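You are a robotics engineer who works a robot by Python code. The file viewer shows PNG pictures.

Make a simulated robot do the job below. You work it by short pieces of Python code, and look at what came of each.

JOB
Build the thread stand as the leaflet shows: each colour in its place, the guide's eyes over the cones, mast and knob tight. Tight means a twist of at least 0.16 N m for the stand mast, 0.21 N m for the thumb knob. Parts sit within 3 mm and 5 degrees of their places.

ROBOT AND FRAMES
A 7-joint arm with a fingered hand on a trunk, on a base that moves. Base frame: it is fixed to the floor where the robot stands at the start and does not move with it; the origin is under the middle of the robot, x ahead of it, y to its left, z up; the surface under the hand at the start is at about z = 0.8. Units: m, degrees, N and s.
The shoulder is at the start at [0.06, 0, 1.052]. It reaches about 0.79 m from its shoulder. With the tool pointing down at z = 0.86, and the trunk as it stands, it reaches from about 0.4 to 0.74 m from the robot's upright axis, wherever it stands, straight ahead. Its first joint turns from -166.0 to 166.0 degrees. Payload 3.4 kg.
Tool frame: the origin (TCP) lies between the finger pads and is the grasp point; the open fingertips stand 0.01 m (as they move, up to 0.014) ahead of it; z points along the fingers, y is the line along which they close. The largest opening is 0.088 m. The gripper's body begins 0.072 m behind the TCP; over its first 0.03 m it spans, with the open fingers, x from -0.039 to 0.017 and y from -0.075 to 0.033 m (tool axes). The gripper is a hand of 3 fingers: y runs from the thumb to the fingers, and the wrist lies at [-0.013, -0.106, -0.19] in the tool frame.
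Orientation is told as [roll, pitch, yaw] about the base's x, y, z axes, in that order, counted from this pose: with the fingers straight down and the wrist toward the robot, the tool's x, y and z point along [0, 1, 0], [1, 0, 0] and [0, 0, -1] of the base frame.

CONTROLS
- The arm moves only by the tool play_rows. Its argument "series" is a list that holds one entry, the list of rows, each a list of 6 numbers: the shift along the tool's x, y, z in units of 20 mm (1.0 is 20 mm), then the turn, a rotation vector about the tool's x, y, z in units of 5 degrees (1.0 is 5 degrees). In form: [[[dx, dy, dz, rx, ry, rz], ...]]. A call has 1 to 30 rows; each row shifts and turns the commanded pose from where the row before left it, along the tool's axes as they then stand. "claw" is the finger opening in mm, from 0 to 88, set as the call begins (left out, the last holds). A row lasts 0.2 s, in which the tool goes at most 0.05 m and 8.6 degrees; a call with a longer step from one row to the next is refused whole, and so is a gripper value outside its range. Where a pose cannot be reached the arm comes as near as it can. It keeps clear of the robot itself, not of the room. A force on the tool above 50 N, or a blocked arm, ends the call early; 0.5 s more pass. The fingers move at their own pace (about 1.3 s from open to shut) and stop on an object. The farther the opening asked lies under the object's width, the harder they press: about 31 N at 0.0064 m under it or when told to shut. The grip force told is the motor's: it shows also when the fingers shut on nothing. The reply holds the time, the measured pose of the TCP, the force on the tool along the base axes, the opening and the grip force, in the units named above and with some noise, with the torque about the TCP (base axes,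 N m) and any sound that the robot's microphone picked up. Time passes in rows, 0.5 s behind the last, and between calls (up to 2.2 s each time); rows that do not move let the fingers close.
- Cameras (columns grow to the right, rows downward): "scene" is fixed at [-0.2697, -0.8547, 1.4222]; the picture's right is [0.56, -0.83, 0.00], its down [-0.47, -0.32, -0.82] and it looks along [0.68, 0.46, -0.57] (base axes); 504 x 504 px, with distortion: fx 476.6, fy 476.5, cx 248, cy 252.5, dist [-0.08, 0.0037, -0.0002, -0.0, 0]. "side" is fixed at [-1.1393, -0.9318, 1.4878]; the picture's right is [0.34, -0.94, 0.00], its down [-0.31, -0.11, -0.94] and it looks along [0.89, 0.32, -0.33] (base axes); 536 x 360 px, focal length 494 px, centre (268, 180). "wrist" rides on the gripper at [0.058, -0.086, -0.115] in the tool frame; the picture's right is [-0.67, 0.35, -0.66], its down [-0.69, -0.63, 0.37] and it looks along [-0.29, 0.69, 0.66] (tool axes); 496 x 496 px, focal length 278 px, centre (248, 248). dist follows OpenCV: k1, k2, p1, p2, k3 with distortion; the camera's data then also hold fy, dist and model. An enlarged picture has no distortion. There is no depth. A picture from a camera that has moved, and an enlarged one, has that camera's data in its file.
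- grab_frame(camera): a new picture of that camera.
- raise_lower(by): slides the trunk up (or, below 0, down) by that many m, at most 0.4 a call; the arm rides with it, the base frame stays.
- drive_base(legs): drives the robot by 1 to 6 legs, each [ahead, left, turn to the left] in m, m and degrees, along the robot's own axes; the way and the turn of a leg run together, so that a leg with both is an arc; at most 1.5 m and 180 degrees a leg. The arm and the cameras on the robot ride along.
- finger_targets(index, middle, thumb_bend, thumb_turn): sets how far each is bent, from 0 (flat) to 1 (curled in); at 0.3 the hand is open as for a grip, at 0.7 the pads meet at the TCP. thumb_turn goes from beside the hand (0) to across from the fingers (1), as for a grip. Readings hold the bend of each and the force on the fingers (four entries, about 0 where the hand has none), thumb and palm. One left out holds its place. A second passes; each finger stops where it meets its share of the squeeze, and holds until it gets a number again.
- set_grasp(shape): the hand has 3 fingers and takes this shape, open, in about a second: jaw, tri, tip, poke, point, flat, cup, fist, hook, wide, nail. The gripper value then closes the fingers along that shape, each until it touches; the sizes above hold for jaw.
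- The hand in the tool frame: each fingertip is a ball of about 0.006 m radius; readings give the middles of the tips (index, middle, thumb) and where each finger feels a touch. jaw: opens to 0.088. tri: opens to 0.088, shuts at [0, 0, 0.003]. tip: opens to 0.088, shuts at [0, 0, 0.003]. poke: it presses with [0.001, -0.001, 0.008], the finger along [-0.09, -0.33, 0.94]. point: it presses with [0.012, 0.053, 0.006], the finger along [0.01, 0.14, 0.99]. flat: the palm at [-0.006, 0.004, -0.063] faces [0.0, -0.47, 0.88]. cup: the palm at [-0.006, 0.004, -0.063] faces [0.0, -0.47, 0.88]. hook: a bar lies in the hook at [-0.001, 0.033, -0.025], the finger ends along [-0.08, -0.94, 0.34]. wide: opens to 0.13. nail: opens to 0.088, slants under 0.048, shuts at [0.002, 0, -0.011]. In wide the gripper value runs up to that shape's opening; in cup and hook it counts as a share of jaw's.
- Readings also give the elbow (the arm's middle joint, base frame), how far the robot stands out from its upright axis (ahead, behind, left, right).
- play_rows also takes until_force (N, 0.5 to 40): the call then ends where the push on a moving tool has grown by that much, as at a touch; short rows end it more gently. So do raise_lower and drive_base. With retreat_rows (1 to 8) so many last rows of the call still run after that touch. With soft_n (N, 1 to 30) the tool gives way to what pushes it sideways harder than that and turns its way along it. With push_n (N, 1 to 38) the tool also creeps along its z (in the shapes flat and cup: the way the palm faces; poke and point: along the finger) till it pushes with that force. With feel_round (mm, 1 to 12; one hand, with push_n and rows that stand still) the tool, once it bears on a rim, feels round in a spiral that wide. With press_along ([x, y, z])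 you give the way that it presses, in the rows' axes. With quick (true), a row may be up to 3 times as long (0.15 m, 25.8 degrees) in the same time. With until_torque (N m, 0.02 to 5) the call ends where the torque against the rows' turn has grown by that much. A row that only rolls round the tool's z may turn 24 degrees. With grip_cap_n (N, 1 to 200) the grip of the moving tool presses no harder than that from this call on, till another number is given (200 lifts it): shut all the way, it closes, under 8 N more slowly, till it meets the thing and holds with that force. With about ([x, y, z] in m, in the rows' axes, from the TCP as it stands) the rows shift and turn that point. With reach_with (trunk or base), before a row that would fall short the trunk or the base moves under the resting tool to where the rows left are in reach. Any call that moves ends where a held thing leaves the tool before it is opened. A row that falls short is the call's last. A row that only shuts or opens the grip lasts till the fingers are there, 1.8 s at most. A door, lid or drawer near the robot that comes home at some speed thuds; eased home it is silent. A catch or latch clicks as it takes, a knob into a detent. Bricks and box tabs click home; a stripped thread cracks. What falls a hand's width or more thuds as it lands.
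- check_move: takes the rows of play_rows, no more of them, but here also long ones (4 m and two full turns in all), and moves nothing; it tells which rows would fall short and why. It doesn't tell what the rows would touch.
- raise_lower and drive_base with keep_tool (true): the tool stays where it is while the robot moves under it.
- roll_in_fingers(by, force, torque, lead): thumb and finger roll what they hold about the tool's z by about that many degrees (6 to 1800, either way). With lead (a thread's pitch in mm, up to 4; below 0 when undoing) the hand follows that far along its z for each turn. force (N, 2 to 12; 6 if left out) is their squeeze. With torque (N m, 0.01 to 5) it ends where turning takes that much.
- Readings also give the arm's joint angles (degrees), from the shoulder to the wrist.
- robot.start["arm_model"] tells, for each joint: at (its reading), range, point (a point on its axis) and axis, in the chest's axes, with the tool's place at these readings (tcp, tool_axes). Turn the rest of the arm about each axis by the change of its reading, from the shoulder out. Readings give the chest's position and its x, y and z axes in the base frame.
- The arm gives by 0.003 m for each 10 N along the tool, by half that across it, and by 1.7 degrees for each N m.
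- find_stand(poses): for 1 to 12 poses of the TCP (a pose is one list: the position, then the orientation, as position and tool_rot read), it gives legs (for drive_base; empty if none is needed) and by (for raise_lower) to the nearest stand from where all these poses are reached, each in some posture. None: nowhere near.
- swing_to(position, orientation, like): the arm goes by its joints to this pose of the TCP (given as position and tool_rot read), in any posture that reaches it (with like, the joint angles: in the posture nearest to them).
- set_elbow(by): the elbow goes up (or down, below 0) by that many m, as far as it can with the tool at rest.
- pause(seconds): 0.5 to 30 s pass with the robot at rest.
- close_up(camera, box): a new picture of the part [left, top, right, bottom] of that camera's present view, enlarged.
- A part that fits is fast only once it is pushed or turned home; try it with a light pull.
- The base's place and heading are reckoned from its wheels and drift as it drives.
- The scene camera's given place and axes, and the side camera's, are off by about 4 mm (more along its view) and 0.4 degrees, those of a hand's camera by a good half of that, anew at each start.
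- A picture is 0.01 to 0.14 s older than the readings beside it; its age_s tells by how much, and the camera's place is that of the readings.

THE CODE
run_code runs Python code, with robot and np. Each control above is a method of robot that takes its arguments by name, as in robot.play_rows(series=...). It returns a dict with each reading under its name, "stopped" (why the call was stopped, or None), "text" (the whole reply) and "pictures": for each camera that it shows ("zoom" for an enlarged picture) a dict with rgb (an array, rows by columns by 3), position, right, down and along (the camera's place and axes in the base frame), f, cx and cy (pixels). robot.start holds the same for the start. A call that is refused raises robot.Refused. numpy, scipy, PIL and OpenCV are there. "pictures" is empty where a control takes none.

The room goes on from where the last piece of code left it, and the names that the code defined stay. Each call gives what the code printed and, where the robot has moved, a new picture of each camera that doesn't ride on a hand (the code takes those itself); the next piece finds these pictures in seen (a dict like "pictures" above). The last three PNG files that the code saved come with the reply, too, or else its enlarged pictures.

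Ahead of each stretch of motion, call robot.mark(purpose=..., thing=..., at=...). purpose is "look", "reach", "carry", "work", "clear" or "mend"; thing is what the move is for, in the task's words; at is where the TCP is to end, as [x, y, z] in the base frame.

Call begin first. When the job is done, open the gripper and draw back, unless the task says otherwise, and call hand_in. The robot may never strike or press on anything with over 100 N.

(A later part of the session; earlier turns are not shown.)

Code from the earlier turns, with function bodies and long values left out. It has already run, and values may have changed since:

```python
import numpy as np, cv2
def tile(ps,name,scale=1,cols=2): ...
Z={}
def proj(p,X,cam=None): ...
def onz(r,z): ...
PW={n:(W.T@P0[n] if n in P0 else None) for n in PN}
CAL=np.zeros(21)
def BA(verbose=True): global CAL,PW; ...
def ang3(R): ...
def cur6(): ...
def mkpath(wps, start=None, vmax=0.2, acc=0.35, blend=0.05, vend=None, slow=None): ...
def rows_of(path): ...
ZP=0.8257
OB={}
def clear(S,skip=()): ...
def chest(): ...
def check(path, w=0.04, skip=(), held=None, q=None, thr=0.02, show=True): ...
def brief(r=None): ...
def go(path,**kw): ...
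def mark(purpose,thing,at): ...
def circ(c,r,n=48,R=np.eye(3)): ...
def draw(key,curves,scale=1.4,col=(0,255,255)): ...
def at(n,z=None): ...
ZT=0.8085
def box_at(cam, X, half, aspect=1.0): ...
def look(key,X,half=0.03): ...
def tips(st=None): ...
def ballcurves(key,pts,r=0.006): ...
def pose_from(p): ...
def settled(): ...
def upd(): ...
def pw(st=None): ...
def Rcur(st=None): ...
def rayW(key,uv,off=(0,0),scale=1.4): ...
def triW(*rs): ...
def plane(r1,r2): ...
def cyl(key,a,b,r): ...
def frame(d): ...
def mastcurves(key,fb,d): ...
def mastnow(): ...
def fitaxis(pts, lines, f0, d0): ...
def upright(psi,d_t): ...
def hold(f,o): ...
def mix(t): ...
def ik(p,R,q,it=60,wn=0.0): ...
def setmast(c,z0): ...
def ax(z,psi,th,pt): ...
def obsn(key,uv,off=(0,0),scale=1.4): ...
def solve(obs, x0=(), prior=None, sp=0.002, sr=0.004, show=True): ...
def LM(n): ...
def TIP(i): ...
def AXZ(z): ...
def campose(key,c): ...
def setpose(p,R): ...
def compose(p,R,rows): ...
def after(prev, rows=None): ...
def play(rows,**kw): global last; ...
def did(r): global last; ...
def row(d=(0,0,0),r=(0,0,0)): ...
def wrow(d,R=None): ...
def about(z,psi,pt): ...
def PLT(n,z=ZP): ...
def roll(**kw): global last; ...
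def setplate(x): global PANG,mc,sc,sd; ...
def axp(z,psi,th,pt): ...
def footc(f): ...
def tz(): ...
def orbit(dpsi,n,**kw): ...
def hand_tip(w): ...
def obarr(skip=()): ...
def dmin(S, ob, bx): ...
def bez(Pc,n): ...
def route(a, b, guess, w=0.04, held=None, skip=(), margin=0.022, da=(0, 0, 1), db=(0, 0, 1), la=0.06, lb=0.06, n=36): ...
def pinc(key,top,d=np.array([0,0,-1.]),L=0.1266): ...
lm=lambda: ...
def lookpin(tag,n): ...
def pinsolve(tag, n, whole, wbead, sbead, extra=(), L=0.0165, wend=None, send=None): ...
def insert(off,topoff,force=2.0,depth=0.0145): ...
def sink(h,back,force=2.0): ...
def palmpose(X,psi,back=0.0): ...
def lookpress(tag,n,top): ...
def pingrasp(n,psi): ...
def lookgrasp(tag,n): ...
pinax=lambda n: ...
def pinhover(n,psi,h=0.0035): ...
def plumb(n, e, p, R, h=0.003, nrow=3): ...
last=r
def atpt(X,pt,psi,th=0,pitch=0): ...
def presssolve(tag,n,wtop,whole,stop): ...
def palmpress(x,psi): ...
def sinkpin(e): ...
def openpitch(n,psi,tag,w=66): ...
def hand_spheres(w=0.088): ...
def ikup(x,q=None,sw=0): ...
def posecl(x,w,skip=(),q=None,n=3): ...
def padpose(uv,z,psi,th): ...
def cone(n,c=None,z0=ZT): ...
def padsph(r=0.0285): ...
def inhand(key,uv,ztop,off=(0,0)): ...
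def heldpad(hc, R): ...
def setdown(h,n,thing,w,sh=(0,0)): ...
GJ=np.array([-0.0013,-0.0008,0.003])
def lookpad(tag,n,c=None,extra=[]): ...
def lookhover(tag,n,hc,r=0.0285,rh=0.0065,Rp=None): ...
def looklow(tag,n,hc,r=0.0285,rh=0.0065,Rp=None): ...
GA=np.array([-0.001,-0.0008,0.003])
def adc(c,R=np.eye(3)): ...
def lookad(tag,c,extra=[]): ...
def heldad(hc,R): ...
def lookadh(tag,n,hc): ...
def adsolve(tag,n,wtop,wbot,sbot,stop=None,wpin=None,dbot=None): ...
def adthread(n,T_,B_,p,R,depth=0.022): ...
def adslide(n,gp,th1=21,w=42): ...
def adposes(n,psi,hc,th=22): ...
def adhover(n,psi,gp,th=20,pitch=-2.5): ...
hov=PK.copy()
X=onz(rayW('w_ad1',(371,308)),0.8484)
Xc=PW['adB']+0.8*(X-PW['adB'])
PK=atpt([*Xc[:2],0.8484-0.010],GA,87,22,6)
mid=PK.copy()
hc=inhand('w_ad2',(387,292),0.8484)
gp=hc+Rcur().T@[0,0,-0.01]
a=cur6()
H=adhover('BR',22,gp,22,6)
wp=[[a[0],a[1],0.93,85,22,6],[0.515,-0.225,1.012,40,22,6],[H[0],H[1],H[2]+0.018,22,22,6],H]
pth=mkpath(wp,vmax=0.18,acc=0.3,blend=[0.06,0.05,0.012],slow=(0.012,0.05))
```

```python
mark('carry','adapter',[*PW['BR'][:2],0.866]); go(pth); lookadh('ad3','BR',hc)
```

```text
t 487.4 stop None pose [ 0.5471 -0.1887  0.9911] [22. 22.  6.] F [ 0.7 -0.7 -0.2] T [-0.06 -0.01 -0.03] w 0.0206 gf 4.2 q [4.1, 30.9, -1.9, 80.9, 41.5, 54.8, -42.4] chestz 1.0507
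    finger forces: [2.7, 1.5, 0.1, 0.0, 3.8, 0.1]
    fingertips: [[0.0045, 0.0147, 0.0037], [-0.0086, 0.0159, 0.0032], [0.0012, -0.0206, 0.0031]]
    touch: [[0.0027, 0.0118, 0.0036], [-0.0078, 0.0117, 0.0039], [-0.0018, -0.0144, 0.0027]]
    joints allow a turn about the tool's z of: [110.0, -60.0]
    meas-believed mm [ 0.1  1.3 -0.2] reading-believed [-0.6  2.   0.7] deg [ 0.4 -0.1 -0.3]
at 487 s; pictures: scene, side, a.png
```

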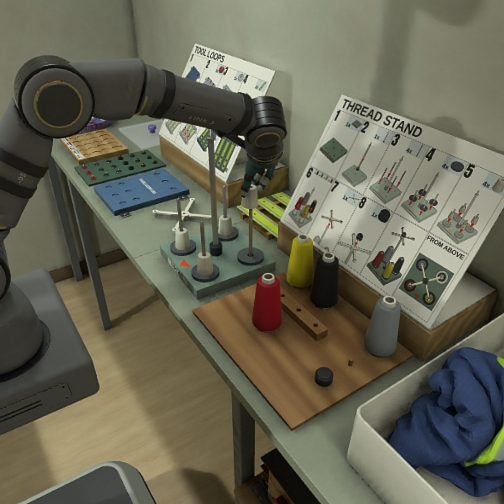

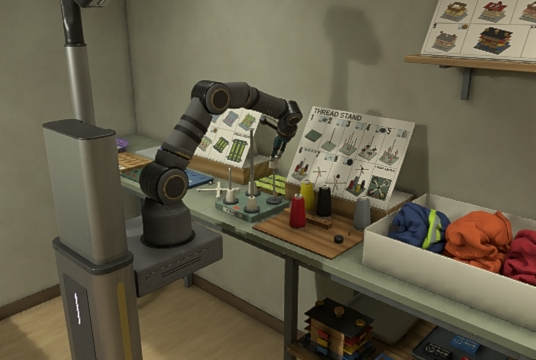

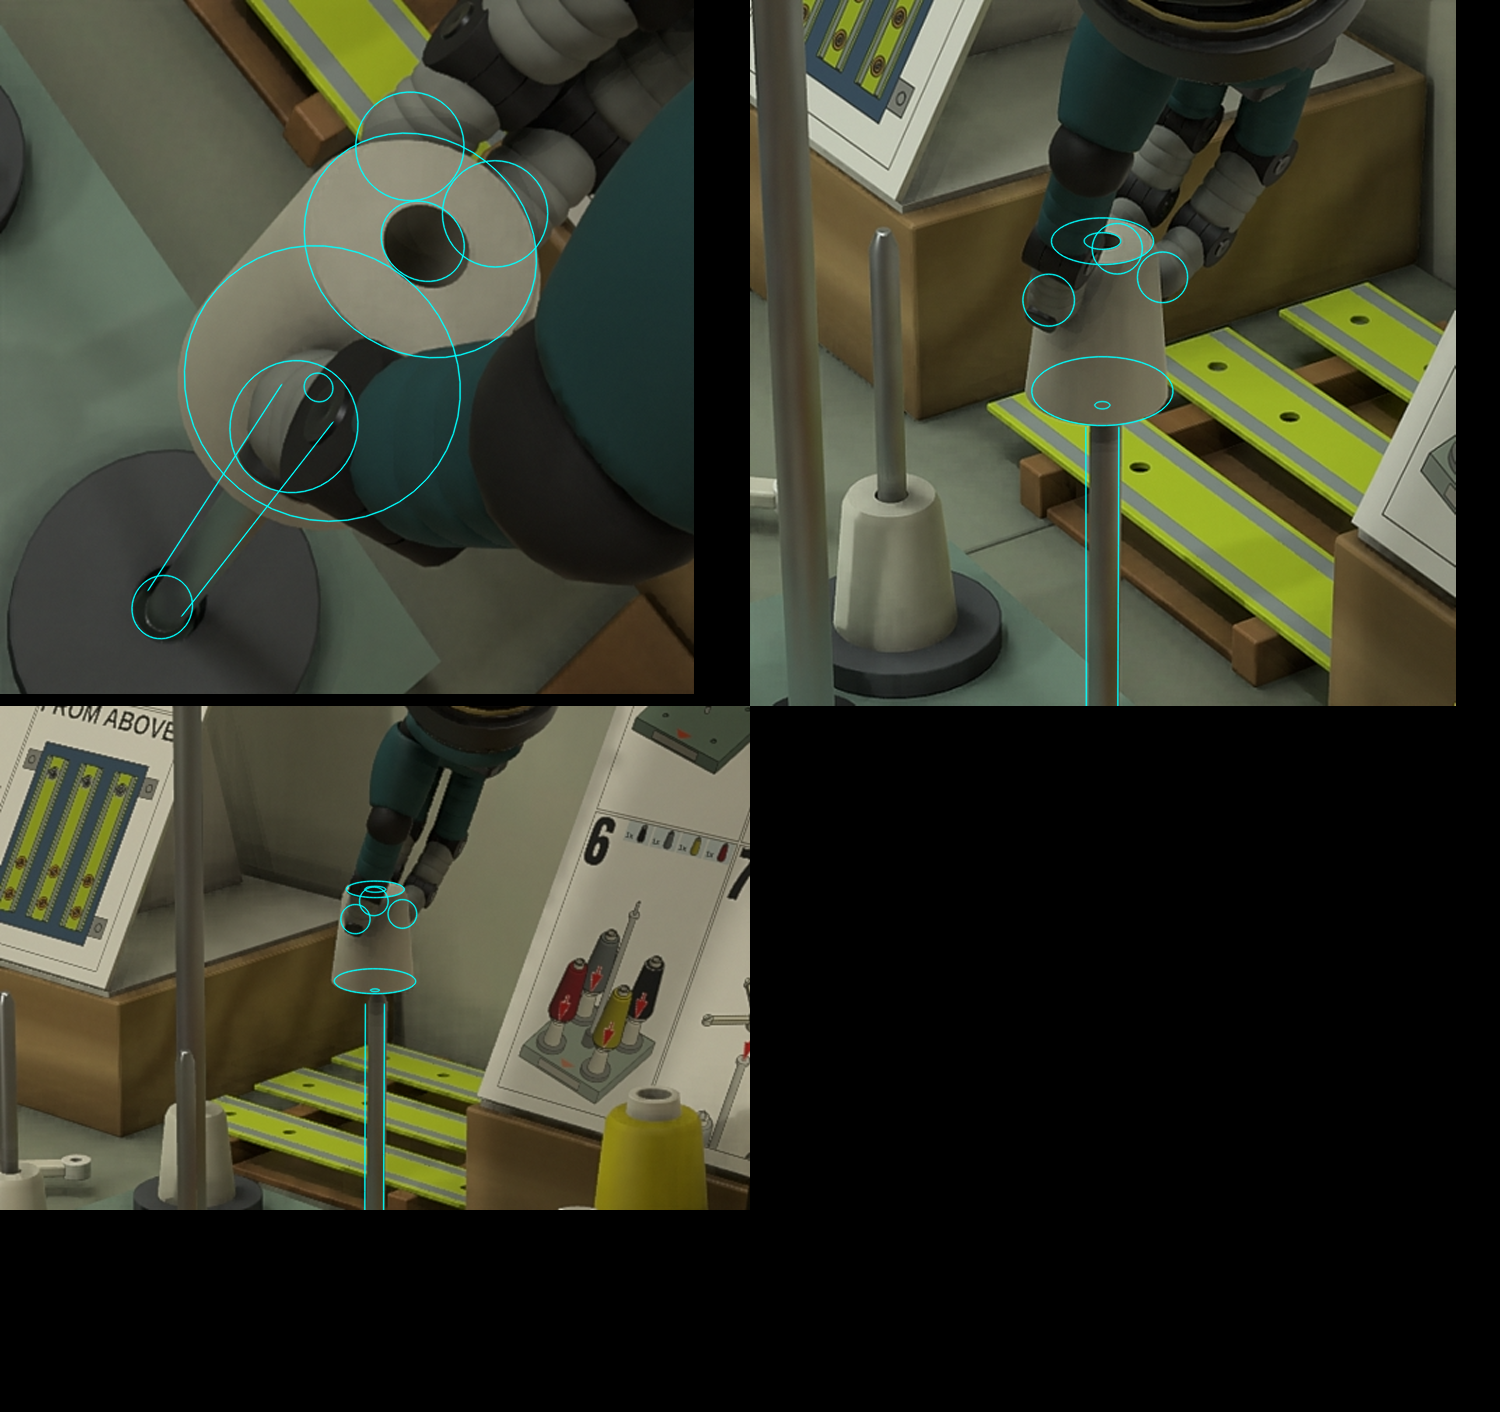

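```python
def pix(key,X,off=(0,0),scale=1.4):
    uv,d=proj(Z[key],np.atleast_2d(X),campose(key,CAL)); return uv[0]*scale+off
c=pw()+Rcur()@hc; b=c-[0,0,0.04]
print(pix('w_ad3',c),pix('w_ad3',b),pix('s_ad3',b,(750,0)),pix('s_ad3',c,(750,0)),pix('d_ad3',b,(0,706)))
T_,B_,p,R=adsolve('ad3','BR',(426,246),pix('w_ad3',b)+[-6,6],pix('s_ad3',b,(750,0))+[-6.5,0],stop=pix('s_ad3',c,(750,0))+[-2.5,0],wpin=(168,602),dbot=pix('d_ad3',b,(0,706))+[-4,0])
```

```text
[423.0653 240.629 ] [326.395  376.4162] [1102.3592  390.6286] [1102.4939  240.9776] [374.9773 981.1177]
hand err mm [-0.6  0.4  0.2] deg [-0.03 -0.01 -0.  ] res [-0.  -0.  -0.  -0.   0.   0.   0.1 -0.   0.3 -0.   0.1]
top [-0.8 -0.2 44.3] bottom [-1.7  0.2  4.4]
at 487 s; pictures: none, as the robot has not moved
```

```python
gp=adthread('BR',T_,B_,p,R,depth=0.016)
print(last['stopped'],last['ft_force'])
if not last['stopped']: adslide('BR',gp,th1=max(21,cur6()[4]))
lookad('ad4',pw()+Rcur()@hc)
```

```text
[ 0.5475 -0.1882  0.9884 22.3968 20.8281  4.9101]
t 489.6 stop None pose [ 0.5475 -0.1882  0.9709] [22.4 20.8  4.9] F [-0.3 -0.5  0.1] T [ 0.02 -0.01  0.02] w 0.0206 gf 3.8 q [4.6, 31.6, -0.9, 83.8, 43.0, 50.5, -46.0] chestz 1.0507
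    finger forces: [2.5, 1.5, 0.1, 0.1, 4.0, 0.2]
    fingertips: [[0.0045, 0.0147, 0.0037], [-0.0086, 0.0159, 0.0032], [0.0012, -0.0206, 0.0031]]
    touch: [[0.0026, 0.0111, 0.0041], [-0.0082, 0.0113, 0.0047], [-0.002, -0.015, 0.0028]]
    joints allow a turn about the tool's z of: [110.0, -70.0]
    meas-believed mm [0.5 0.3 0.8] reading-believed [-0.7  1.8  0.4] deg [ 0.4 -0.  -0.5]
None [-0.5, -0.3, 0.1]
rows 9 ikerr 0.0 qend [  8  42   4  87  49  40 -58] margin 60.0 {'pBR': (6, 3)}
t 491.9 stop None pose [ 0.5475 -0.1882  0.8696] [22.4 21.   4.9] F [-0.8 -1.   0. ] T [-0.01  0.01  0.02] w 0.0205 gf 4.2 q [8.2, 42.0, 4.0, 87.5, 49.3, 39.5, -58.4] chestz 1.0507
    finger forces: [2.3, 1.0, 0.0, 0.0, 3.7, 0.0]
    fingertips: [[0.0045, 0.0147, 0.0037], [-0.0086, 0.0159, 0.0032], [-0.0006, -0.0198, 0.003]]
    touch: [[0.0037, 0.0107, 0.0039], [-0.0085, 0.0123, 0.0055], [-0.0014, -0.0148, 0.0015]]
    joints allow a turn about the tool's z of: [120.0, -60.0]
    meas-believed mm [0.4 1.5 0.7] reading-believed [0.1 2.7 1.1] deg [ 0.3 -0.  -0.4]
t 493.4 stop stopped in row 3: the force on the tool changed by as much as was asked; the commanded pose now lies on the row's line, as far along as the tool got pose [ 0.5477 -0.1872  0.8661] [22.5 20.9  4.9] F [-0.2 -0.3  1.2] T [ 0.01 -0.01  0.01] w 0.0203 gf 5.3 q [8.3, 42.4, 4.2, 87.5, 49.5, 39.1, -58.8] chestz 1.0506
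    finger forces: [3.3, 1.5, 0.0, 0.1, 5.6, 0.0]
    fingertips: [[0.0048, 0.0137, 0.0041], [-0.0086, 0.0159, 0.0032], [-0.001, -0.0194, 0.004]]
    touch: [[0.0028, 0.0109, 0.0037], [-0.0082, 0.0117, 0.0038], [-0.0029, -0.0148, 0.0026]]
    joints allow a turn about the tool's z of: [120.0, -60.0]
    stopped in row 3: the force on the tool changed by as much as was asked; the commanded pose now lies on the row's line, as far along as the tool got
    meas-believed mm [0.4 1.5 0.7] reading-believed [0.8 1.4 1.2] deg [ 0.3 -0.  -0.4]
down 3.5
at 493 s; pictures: scene, side, a.png
```

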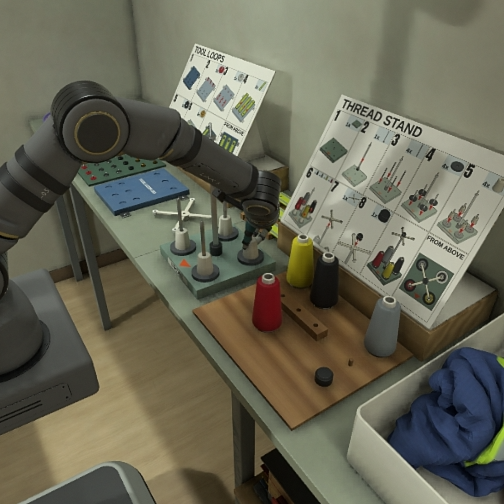

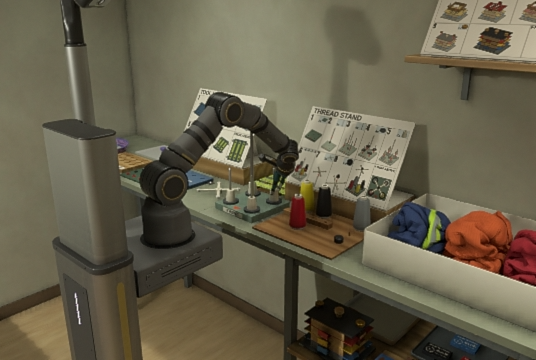

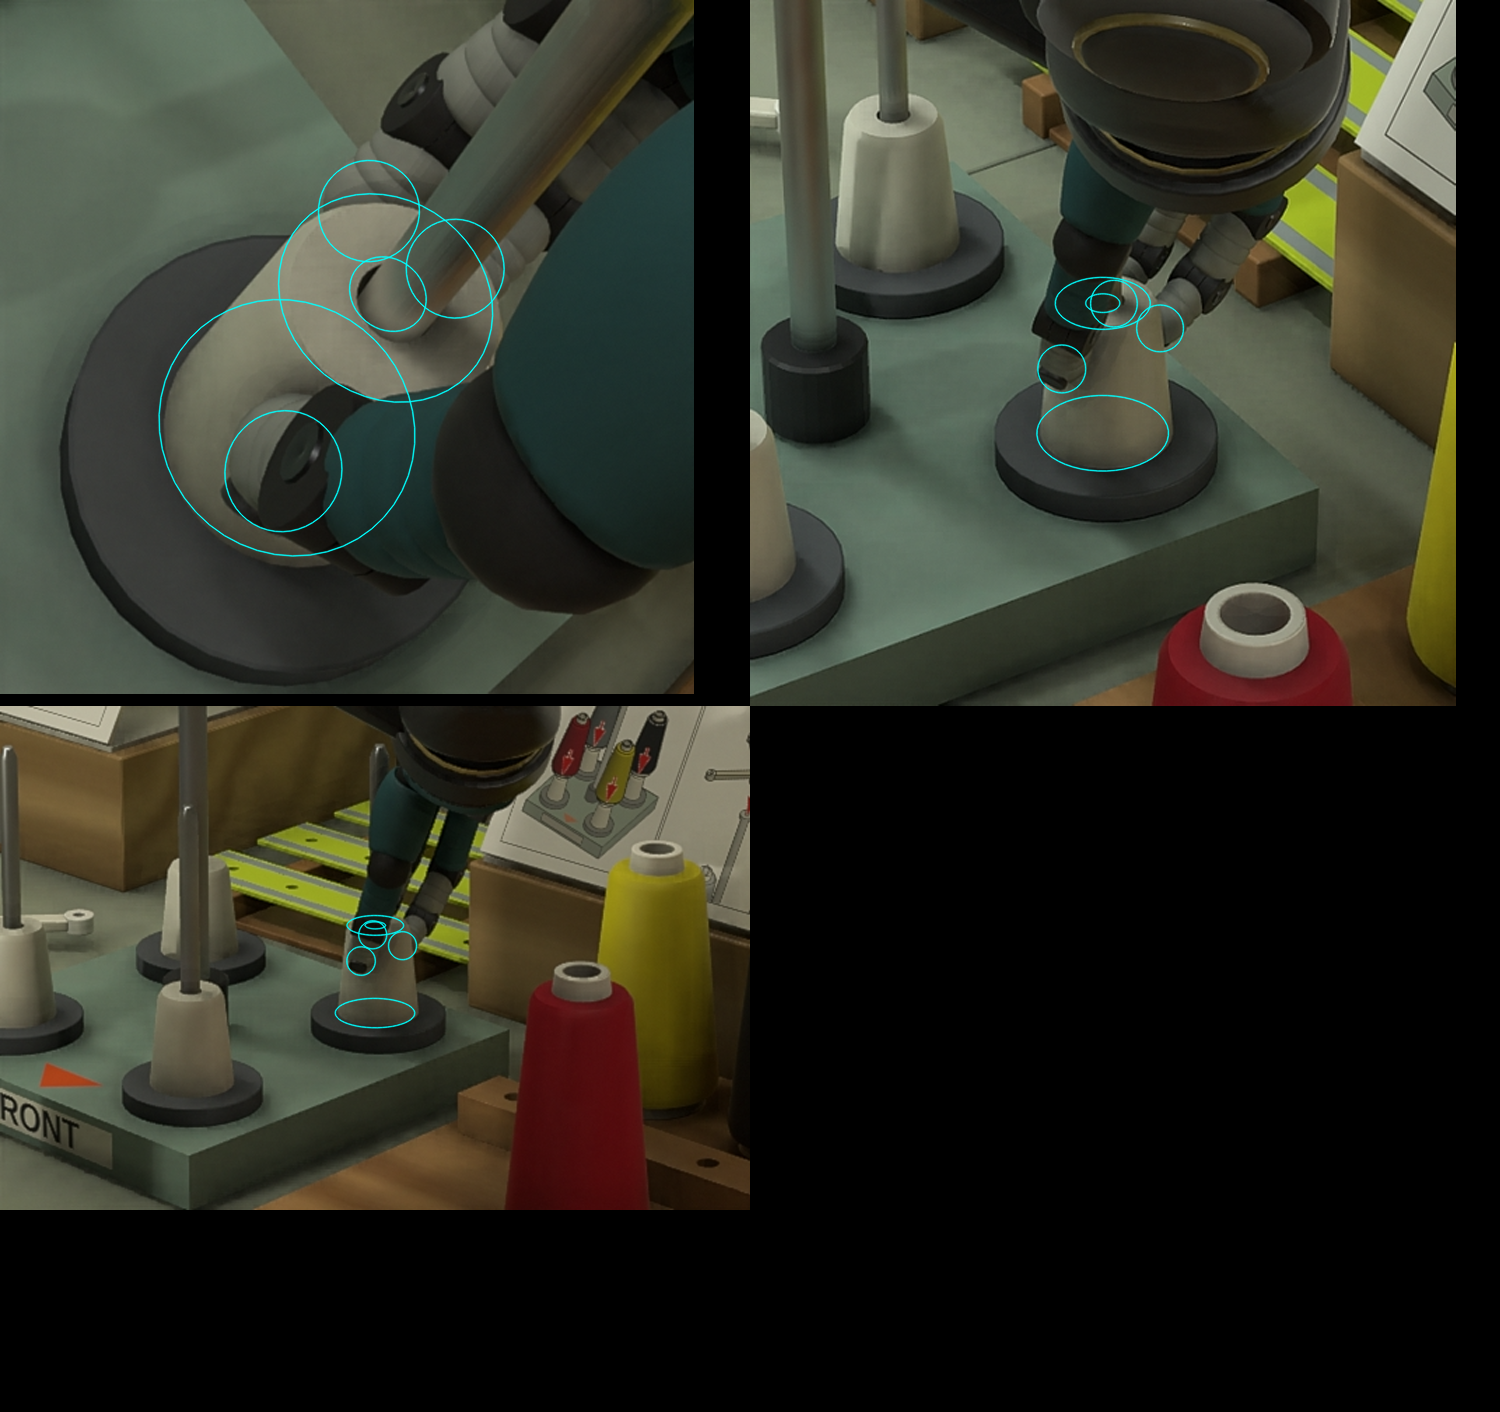

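```python
OB['adBR']=(*PW['BR'][:2],ZP+0.008,ZP+0.048,0.017,0.0125)
a_=robot.close_up(camera='scene',box=[385,240,465,320])['pictures']['zoom']; b_=robot.close_up(camera='scene',box=[280,170,360,250])['pictures']['zoom']; c_=robot.close_up(camera='scene',box=[325,205,425,305])['pictures']['zoom']
tile([a_,b_,c_],'a.png',scale=1.4)
ZG=0.887
for n in ('blk','gry','yel','red'):
    print(n)
    for psi in range(-75,76,15):
        x=atpt([*PW[n][:2],ZG],GJ,psi,0,0); q,c=ikup(x); print('  ',psi,posecl(x,0.066,skip=(n,'tray','table'),q=q),np.round(q).astype(int),round(c,4))
```

```text
blk
   -75 [('yel', 11), ('block', 27), ('leaf', 31)] [  2  53   0  62 -42  60  93] 0.0
   -60 [('yel', 16), ('block', 20), ('leaf', 23)] [  3  47   0  73 -43  47  83] 0.0
   -45 [('block', 14), ('leaf', 17), ('yel', 23)] [  6  43   0  80 -42  34  69] 0.0
   -30 [('block', 12), ('leaf', 12), ('yel', 30)] [  9  41   0  84 -32  24  47] 0.0
   -15 [('leaf', 10), ('block', 11), ('yel', 38)] [12 40  0 85 -5 18  7] 0.0
   0 [('leaf', 10), ('block', 11), ('yel', 46)] [ 16  41   0  83  26  22 -37] 0.0
   15 [('leaf', 10), ('block', 10), ('yel', 41)] [ 18  44   0  77  39  32 -62] 0.0
   30 [('block', 11), ('leaf', 12), ('yel', 31)] [ 21  49   0  69  42  45 -77] 0.0
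   45 [('block', 14), ('leaf', 16), ('yel', 19)] [ 22  56   0  57  41  58 -86] 0.0
   60 [('yel', 9), ('block', 19), ('leaf', 22)] [ 22  66   0  38  38  74 -93] 0.0
   75 [('yel', 3), ('block', 26), ('leaf', 30)] [ 20  80 -16  14  53  90 -99] 0.1875
gry
   -75 [('block', 27), ('leaf', 31), ('bin', 58)] [ 18  62   0  47 -38  56  74] 0.0
   -60 [('block', 19), ('leaf', 23), ('bin', 60)] [ 20  55   0  58 -35  42  61] 0.0
   -45 [('block', 14), ('leaf', 16), ('bin', 64)] [ 23  52   0  64 -25  32  40] 0.0
   -30 [('block', 11), ('leaf', 12), ('peg', 65)] [26 51  0 65 -6 27  8] 0.0
   -15 [('leaf', 10), ('block', 10), ('peg', 61)] [ 29  53   0  63  17  29 -26] 0.0
   0 [('leaf', 10), ('block', 10), ('peg', 60)] [ 31  56   0  56  30  39 -50] 0.0
   15 [('leaf', 9), ('block', 10), ('peg', 60)] [ 33  64   0  43  35  52 -65] 0.0
   30 [('block', 11), ('leaf', 11), ('peg', 63)] [ 32  80 -22  14  57  73 -73] 0.0332
   45 [('block', 13), ('leaf', 15), ('peg', 68)] [ 31  81 -29  14  66  76 -87] 0.961
   60 [('block', 18), ('leaf', 22), ('bin', 74)] [  32   81  -28   14   65   80 -100] 3.2207
   75 [('block', 25), ('leaf', 29), ('bin', 69)] [  31   80  -28   14   64   82 -113] 6.6707
yel
   -75 [('blk', 1), ('mcol', 19), ('mast', 23)] [ -6  54   0  61 -41  65  99] 0.0
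   -60 [('blk', 4), ('block', 20), ('leaf', 23)] [ -5  47   0  72 -44  52  90] 0.0
   -45 [('blk', 12), ('block', 14), ('leaf', 17)] [ -3  42   0  81 -45  39  79] 0.0
   -30 [('block', 12), ('leaf', 12), ('blk', 24)] [  0  39   0  86 -40  28  62] 0.0
   -15 [('leaf', 10), ('block', 11), ('blk', 35)] [  3  38   0  88 -22  19  31] 0.0
   0 [('leaf', 11), ('block', 11), ('blk', 44)] [  7  38   0  88  13  18 -18] 0.0
   15 [('leaf', 10), ('block', 10), ('blk', 47)] [ 10  40   0  84  36  26 -53] 0.0
   30 [('block', 11), ('leaf', 12), ('blk', 38)] [ 12  44   0  78  42  37 -72] 0.0
   45 [('block', 14), ('leaf', 16), ('blk', 29)] [ 14  49   0  68  43  50 -84] 0.0
   60 [('block', 19), ('blk', 19), ('leaf', 22)] [ 15  57   0  55  41  64 -92] 0.0
   75 [('blk', 12), ('block', 26), ('leaf', 30)] [ 15  68   0  35  38  80 -98] 0.0
red
   -75 [('holder', 64), ('pBR', 73), ('mcol', 84)] [  1  26   0 107 -51  48 110] 0.0
   -60 [('holder', 61), ('pFR', 72), ('blk', 77)] [  3  22   0 114 -58  36 102] 0.0
   -45 [('holder', 59), ('pFR', 65), ('blk', 67)] [  7  19   0 118 -63  25  93] 0.0
   -30 [('holder', 57), ('blk', 60), ('pFR', 73)] [ 11  17   0 121 -62  13  77] 0.0
   -15 [('blk', 57), ('holder', 57), ('yel', 83)] [ 16  17   0 121   6   4  -6] 0.0
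   0 [('blk', 57), ('holder', 57), ('yel', 76)] [ 20  18   0 120  61  14 -76] 0.0
   15 [('blk', 56), ('holder', 57), ('yel', 72)] [ 24  21   0 115  61  26 -91] 0.0
   30 [('holder', 57), ('blk', 59), ('yel', 73)] [  26   25    0  110   56   37 -100] 0.0
   45 [('holder', 58), ('blk', 66), ('yel', 72)] [  27   29    0  102   50   48 -107] 0.0
   60 [('holder', 60), ('yel', 74), ('blk', 76)] [  28   34    0   94   45   59 -114] 0.0
   75 [('holder', 64), ('yel', 80), ('blk', 87)] [  27   40    0   85   39   69 -121] 0.0
at 493 s; pictures: a.png
```

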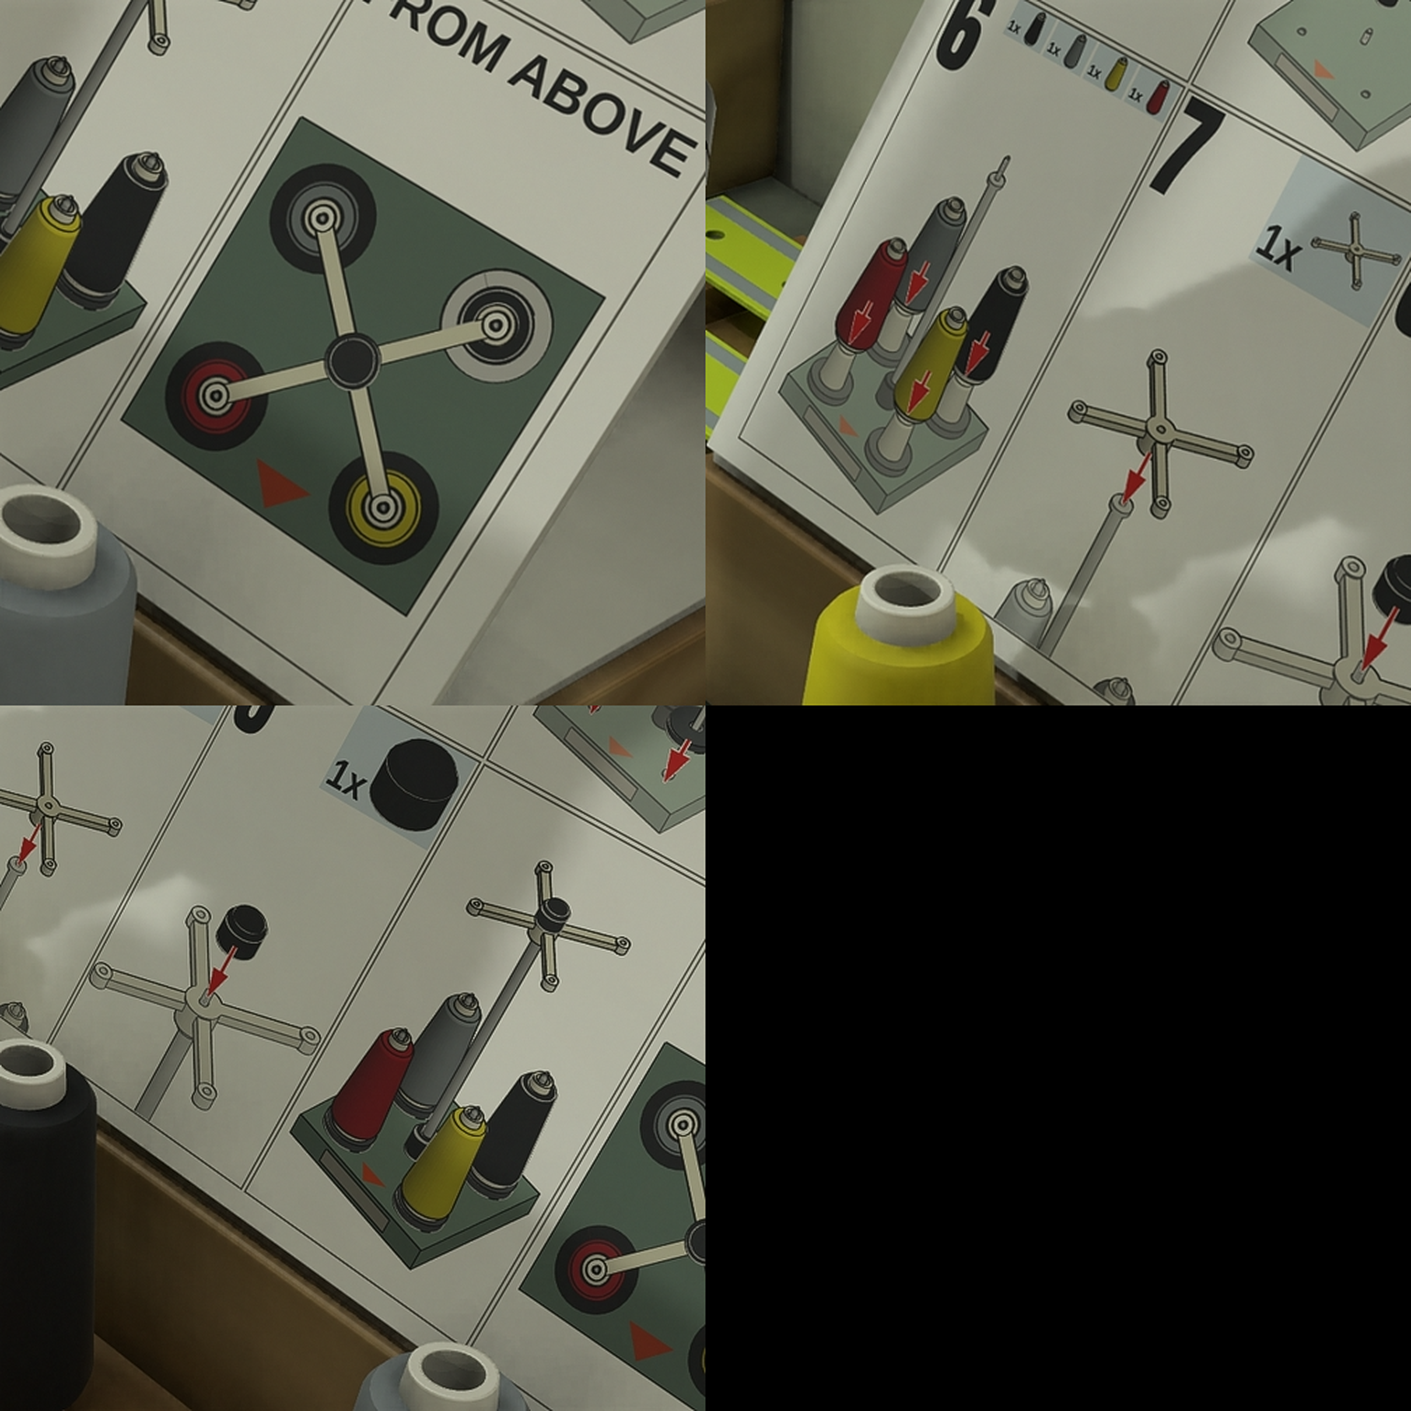

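```python
ZG=0.889
PK=atpt([*PW['blk'][:2],ZG],GJ,25,0,0); hov=PK.copy(); hov[2]=0.937
a=cur6(); ex=-Rcur()[:,0]; ex[2]=0; ex/=np.linalg.norm(ex); da=ex*0.35+np.array([0,0,0.93])
wp=route(a,hov,[[0.57,-0.26,0.97,24,12]],w=0.064,skip=('tray','table'),margin=0.022,da=da,la=0.05,lb=0.025)
pth=mkpath(wp,vmax=0.2,acc=0.35,blend=0.01); check(pth,w=0.064,skip=('tray','table'),thr=0.035); print(np.round(pth,3))
```

```text
route len, slack [ 0.24 -0.  ]
rows 10 ikerr 0.0 qend [ 18  43  -3  70  40  46 -68] margin 60.0 {'pBR': (9, 0), 'adBR': (13, 0), 'blk': (17, 9), 'padBR': (21, 0), 'yel': (22, 5), 'plate': (27, 0), 'leaf': (33, 9)}
[[ 0.548 -0.187  0.866 22.5   20.938  4.911]
 [ 0.549 -0.189  0.872 22.525 20.838  4.89 ]
 [ 0.555 -0.196  0.887 22.707 20.069  4.734]
 [ 0.567 -0.211  0.906 23.207 17.719  4.242]
 [ 0.58  -0.234  0.923 23.846 14.184  3.471]
 [ 0.591 -0.262  0.936 24.379 10.52   2.637]
 [ 0.598 -0.292  0.944 24.763  6.99   1.8  ]
 [ 0.601 -0.324  0.949 24.984  3.735  0.991]
 [ 0.601 -0.352  0.948 25.038  1.375  0.377]
 [ 0.6   -0.367  0.942 25.011  0.196  0.055]
 [ 0.599 -0.37   0.937 25.     0.     0.   ]]
at 493 s; pictures: none, as the robot has not moved
```

```python
wp=route(a,hov,[[0.57,-0.26,0.97,24,12]],w=0.064,skip=('tray','table'),margin=0.027,da=da,la=0.05,lb=0.025)
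pth=mkpath(wp,vmax=0.2,acc=0.35,blend=0.01); check(pth,w=0.064,skip=('tray','table'),thr=0.035)
mark('clear','adapter',pw()); play([row()],claw=64)
mark('reach','black cone',PK); go(pth)
def lookc(tag,n,c=None,z0=ZT,extra=[],dz=0.085,hs=(0.045,0.045,0.04)):
    c=PW[n] if c is None else c; X=np.r_[c[:2],z0+dz]
    for k,h in zip('wsd',hs): look(k+'_'+tag,X,h)
    tile([draw(k+'_'+tag,cone(n,c,z0)+[circ(np.r_[c[:2],z0+0.1115],0.007)]+extra+ballcurves(k+'_'+tag,tips())) for k in 'wsd'],'a.png')
lookc('k1','blk')
```

```text
route len, slack [ 0.246 -0.   ]
rows 10 ikerr 0.0 qend [ 18  43  -3  70  40  46 -68] margin 60.0 {'pBR': (9, 0), 'adBR': (13, 0), 'blk': (17, 9), 'padBR': (21, 0), 'yel': (26, 5), 'plate': (27, 0), 'leaf': (33, 9)}
t 494.8 stop None pose [ 0.5477 -0.1872  0.8661] [22.5 20.9  4.9] F [ 0.1 -0.1 -1.3] T [-0.03 -0.02 -0.03] w 0.0647 gf 0.1 q [8.3, 42.4, 4.2, 87.5, 49.5, 39.1, -58.8] chestz 1.0506
    mean force: [-0.48, -0.2, 0.76]
    finger forces: [0.0, 0.0, 0.0, 0.1, 0.1, 0.0]
    fingertips: [[0.0055, 0.0367, 0.0038], [-0.0084, 0.0382, 0.0025], [-0.0001, -0.0382, 0.0026]]
    joints allow a turn about the tool's z of: [120.0, -60.0]
    meas-believed mm [-0.1  1.3  1. ] reading-believed [0.8 1.7 0.5] deg [ 0.3 -0.1 -0.4]
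t 497.6 stop None pose [ 0.5991 -0.3701  0.937 ] [25.  0.  0.] F [ 0.3  0.6 -0.4] T [-0.    0.01  0.  ] w 0.0648 gf 0.0 q [18.7, 42.8, -2.0, 70.4, 39.5, 45.4, -68.0] chestz 1.0507
    finger forces: [0.0, 0.0, 0.1, 0.0, 0.0, 0.1]
    fingertips: [[0.0055, 0.0367, 0.0038], [-0.0084, 0.0382, 0.0025], [0.0002, -0.0384, 0.0031]]
    joints allow a turn about the tool's z of: [120.0, -30.0]
    meas-believed mm [1.3 0.8 0.8] reading-believed [0.4 1.9 1.1] deg [ 0.1  0.  -0.5]
at 498 s; pictures: scene, side, a.png
```

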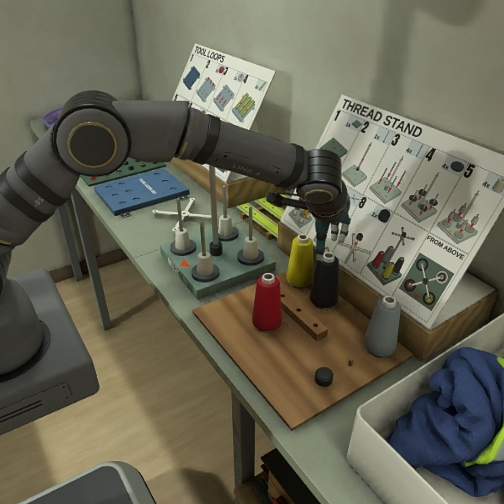

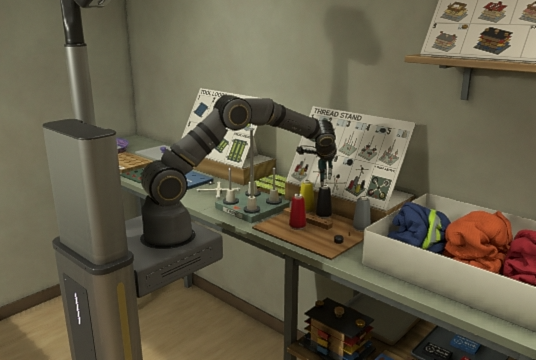

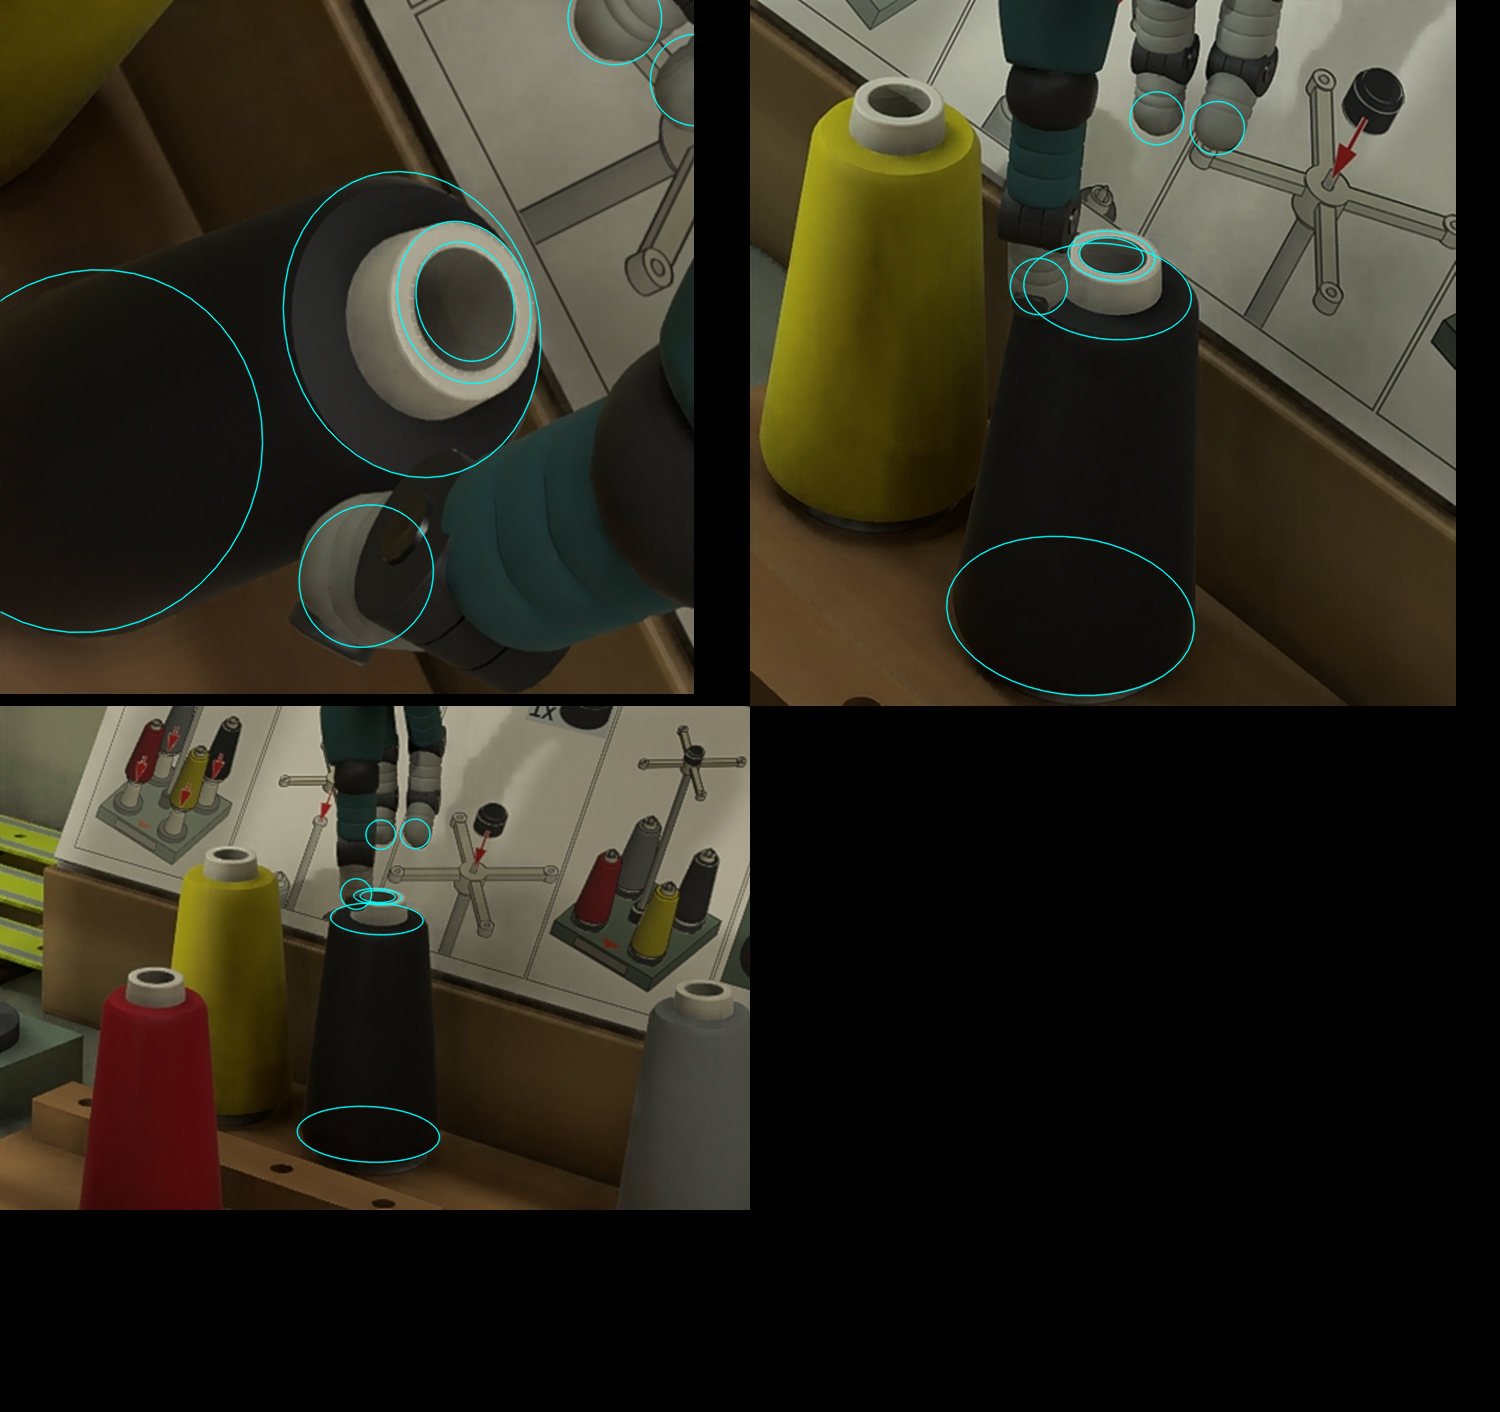

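```python
def conegrip(tag,n,uv,psi,cap=8,th=0,pitch=0):
    X=onz(rayW('w_'+tag,uv),0.92); print(X-PW[n]); Xc=PW[n]+0.8*(X-PW[n]); Xc[2]=0.92
    PK=atpt([*Xc[:2],ZG],GJ,psi,th,pitch); mid=PK.copy(); mid[2]=0.922
    pth=mkpath([mid,PK],vmax=0.1,acc=0.25,blend=0.01); check(pth,w=0.064,skip=(n,'tray','table')); go(pth)
    play([row()],claw=0,grip_cap_n=cap); return Xc
Xc=conegrip('k1','blk',(466,307),25); lookc('k2','blk',Xc)
```

```text
[-0.0005 -0.0006  0.0001]
rows 5 ikerr 0.0 qend [ 20  47   0  72  41  40 -72] margin 68.0 {'leaf': (13, 4), 'block': (13, 4)}
t 499.1 stop None pose [ 0.5988 -0.3706  0.892 ] [25.  0.  0.] F [ 0.3  0.3 -0.4] T [-0.03 -0.01 -0.01] w 0.0648 gf 0.0 q [20.2, 46.9, 0.4, 72.3, 41.5, 40.3, -72.7] chestz 1.0506
    finger forces: [0.1, 0.0, 0.1, 0.0, 0.0, 0.0]
    fingertips: [[0.0055, 0.0367, 0.0038], [-0.0084, 0.0382, 0.0025], [0.0002, -0.0384, 0.0031]]
    joints allow a turn about the tool's z of: [120.0, -40.0]
    meas-believed mm [-0.2  1.6  0.8] reading-believed [1.1 0.6 0.7] deg [ 0.1  0.1 -0.5]
t 501.0 stop None pose [ 0.5988 -0.3706  0.892 ] [25.  0.  0.] F [-0.9 -0.4  0.3] T [-0.02  0.03  0.  ] w 0.0373 gf 8.3 q [20.2, 46.9, 0.4, 72.3, 41.5, 40.3, -72.7] chestz 1.0506
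    mean force: [0.05, 0.23, 0.13]
    finger forces: [2.4, 1.1, 0.1, 0.0, 3.8, 0.0]
    fingertips: [[0.0046, 0.0222, 0.0042], [-0.0099, 0.0226, 0.0041], [-0.0004, -0.0293, 0.0022]]
    touch: [[0.0038, 0.0184, 0.0034], [-0.0072, 0.0181, 0.0023], [0.001, -0.0241, 0.0034]]
    joints allow a turn about the tool's z of: [120.0, -40.0]
    meas-believed mm [-0.3  1.7  0.5] reading-believed [0.9 0.7 0.4] deg [ 0.1  0.1 -0.5]
at 501 s; pictures: scene, side, a.png
```

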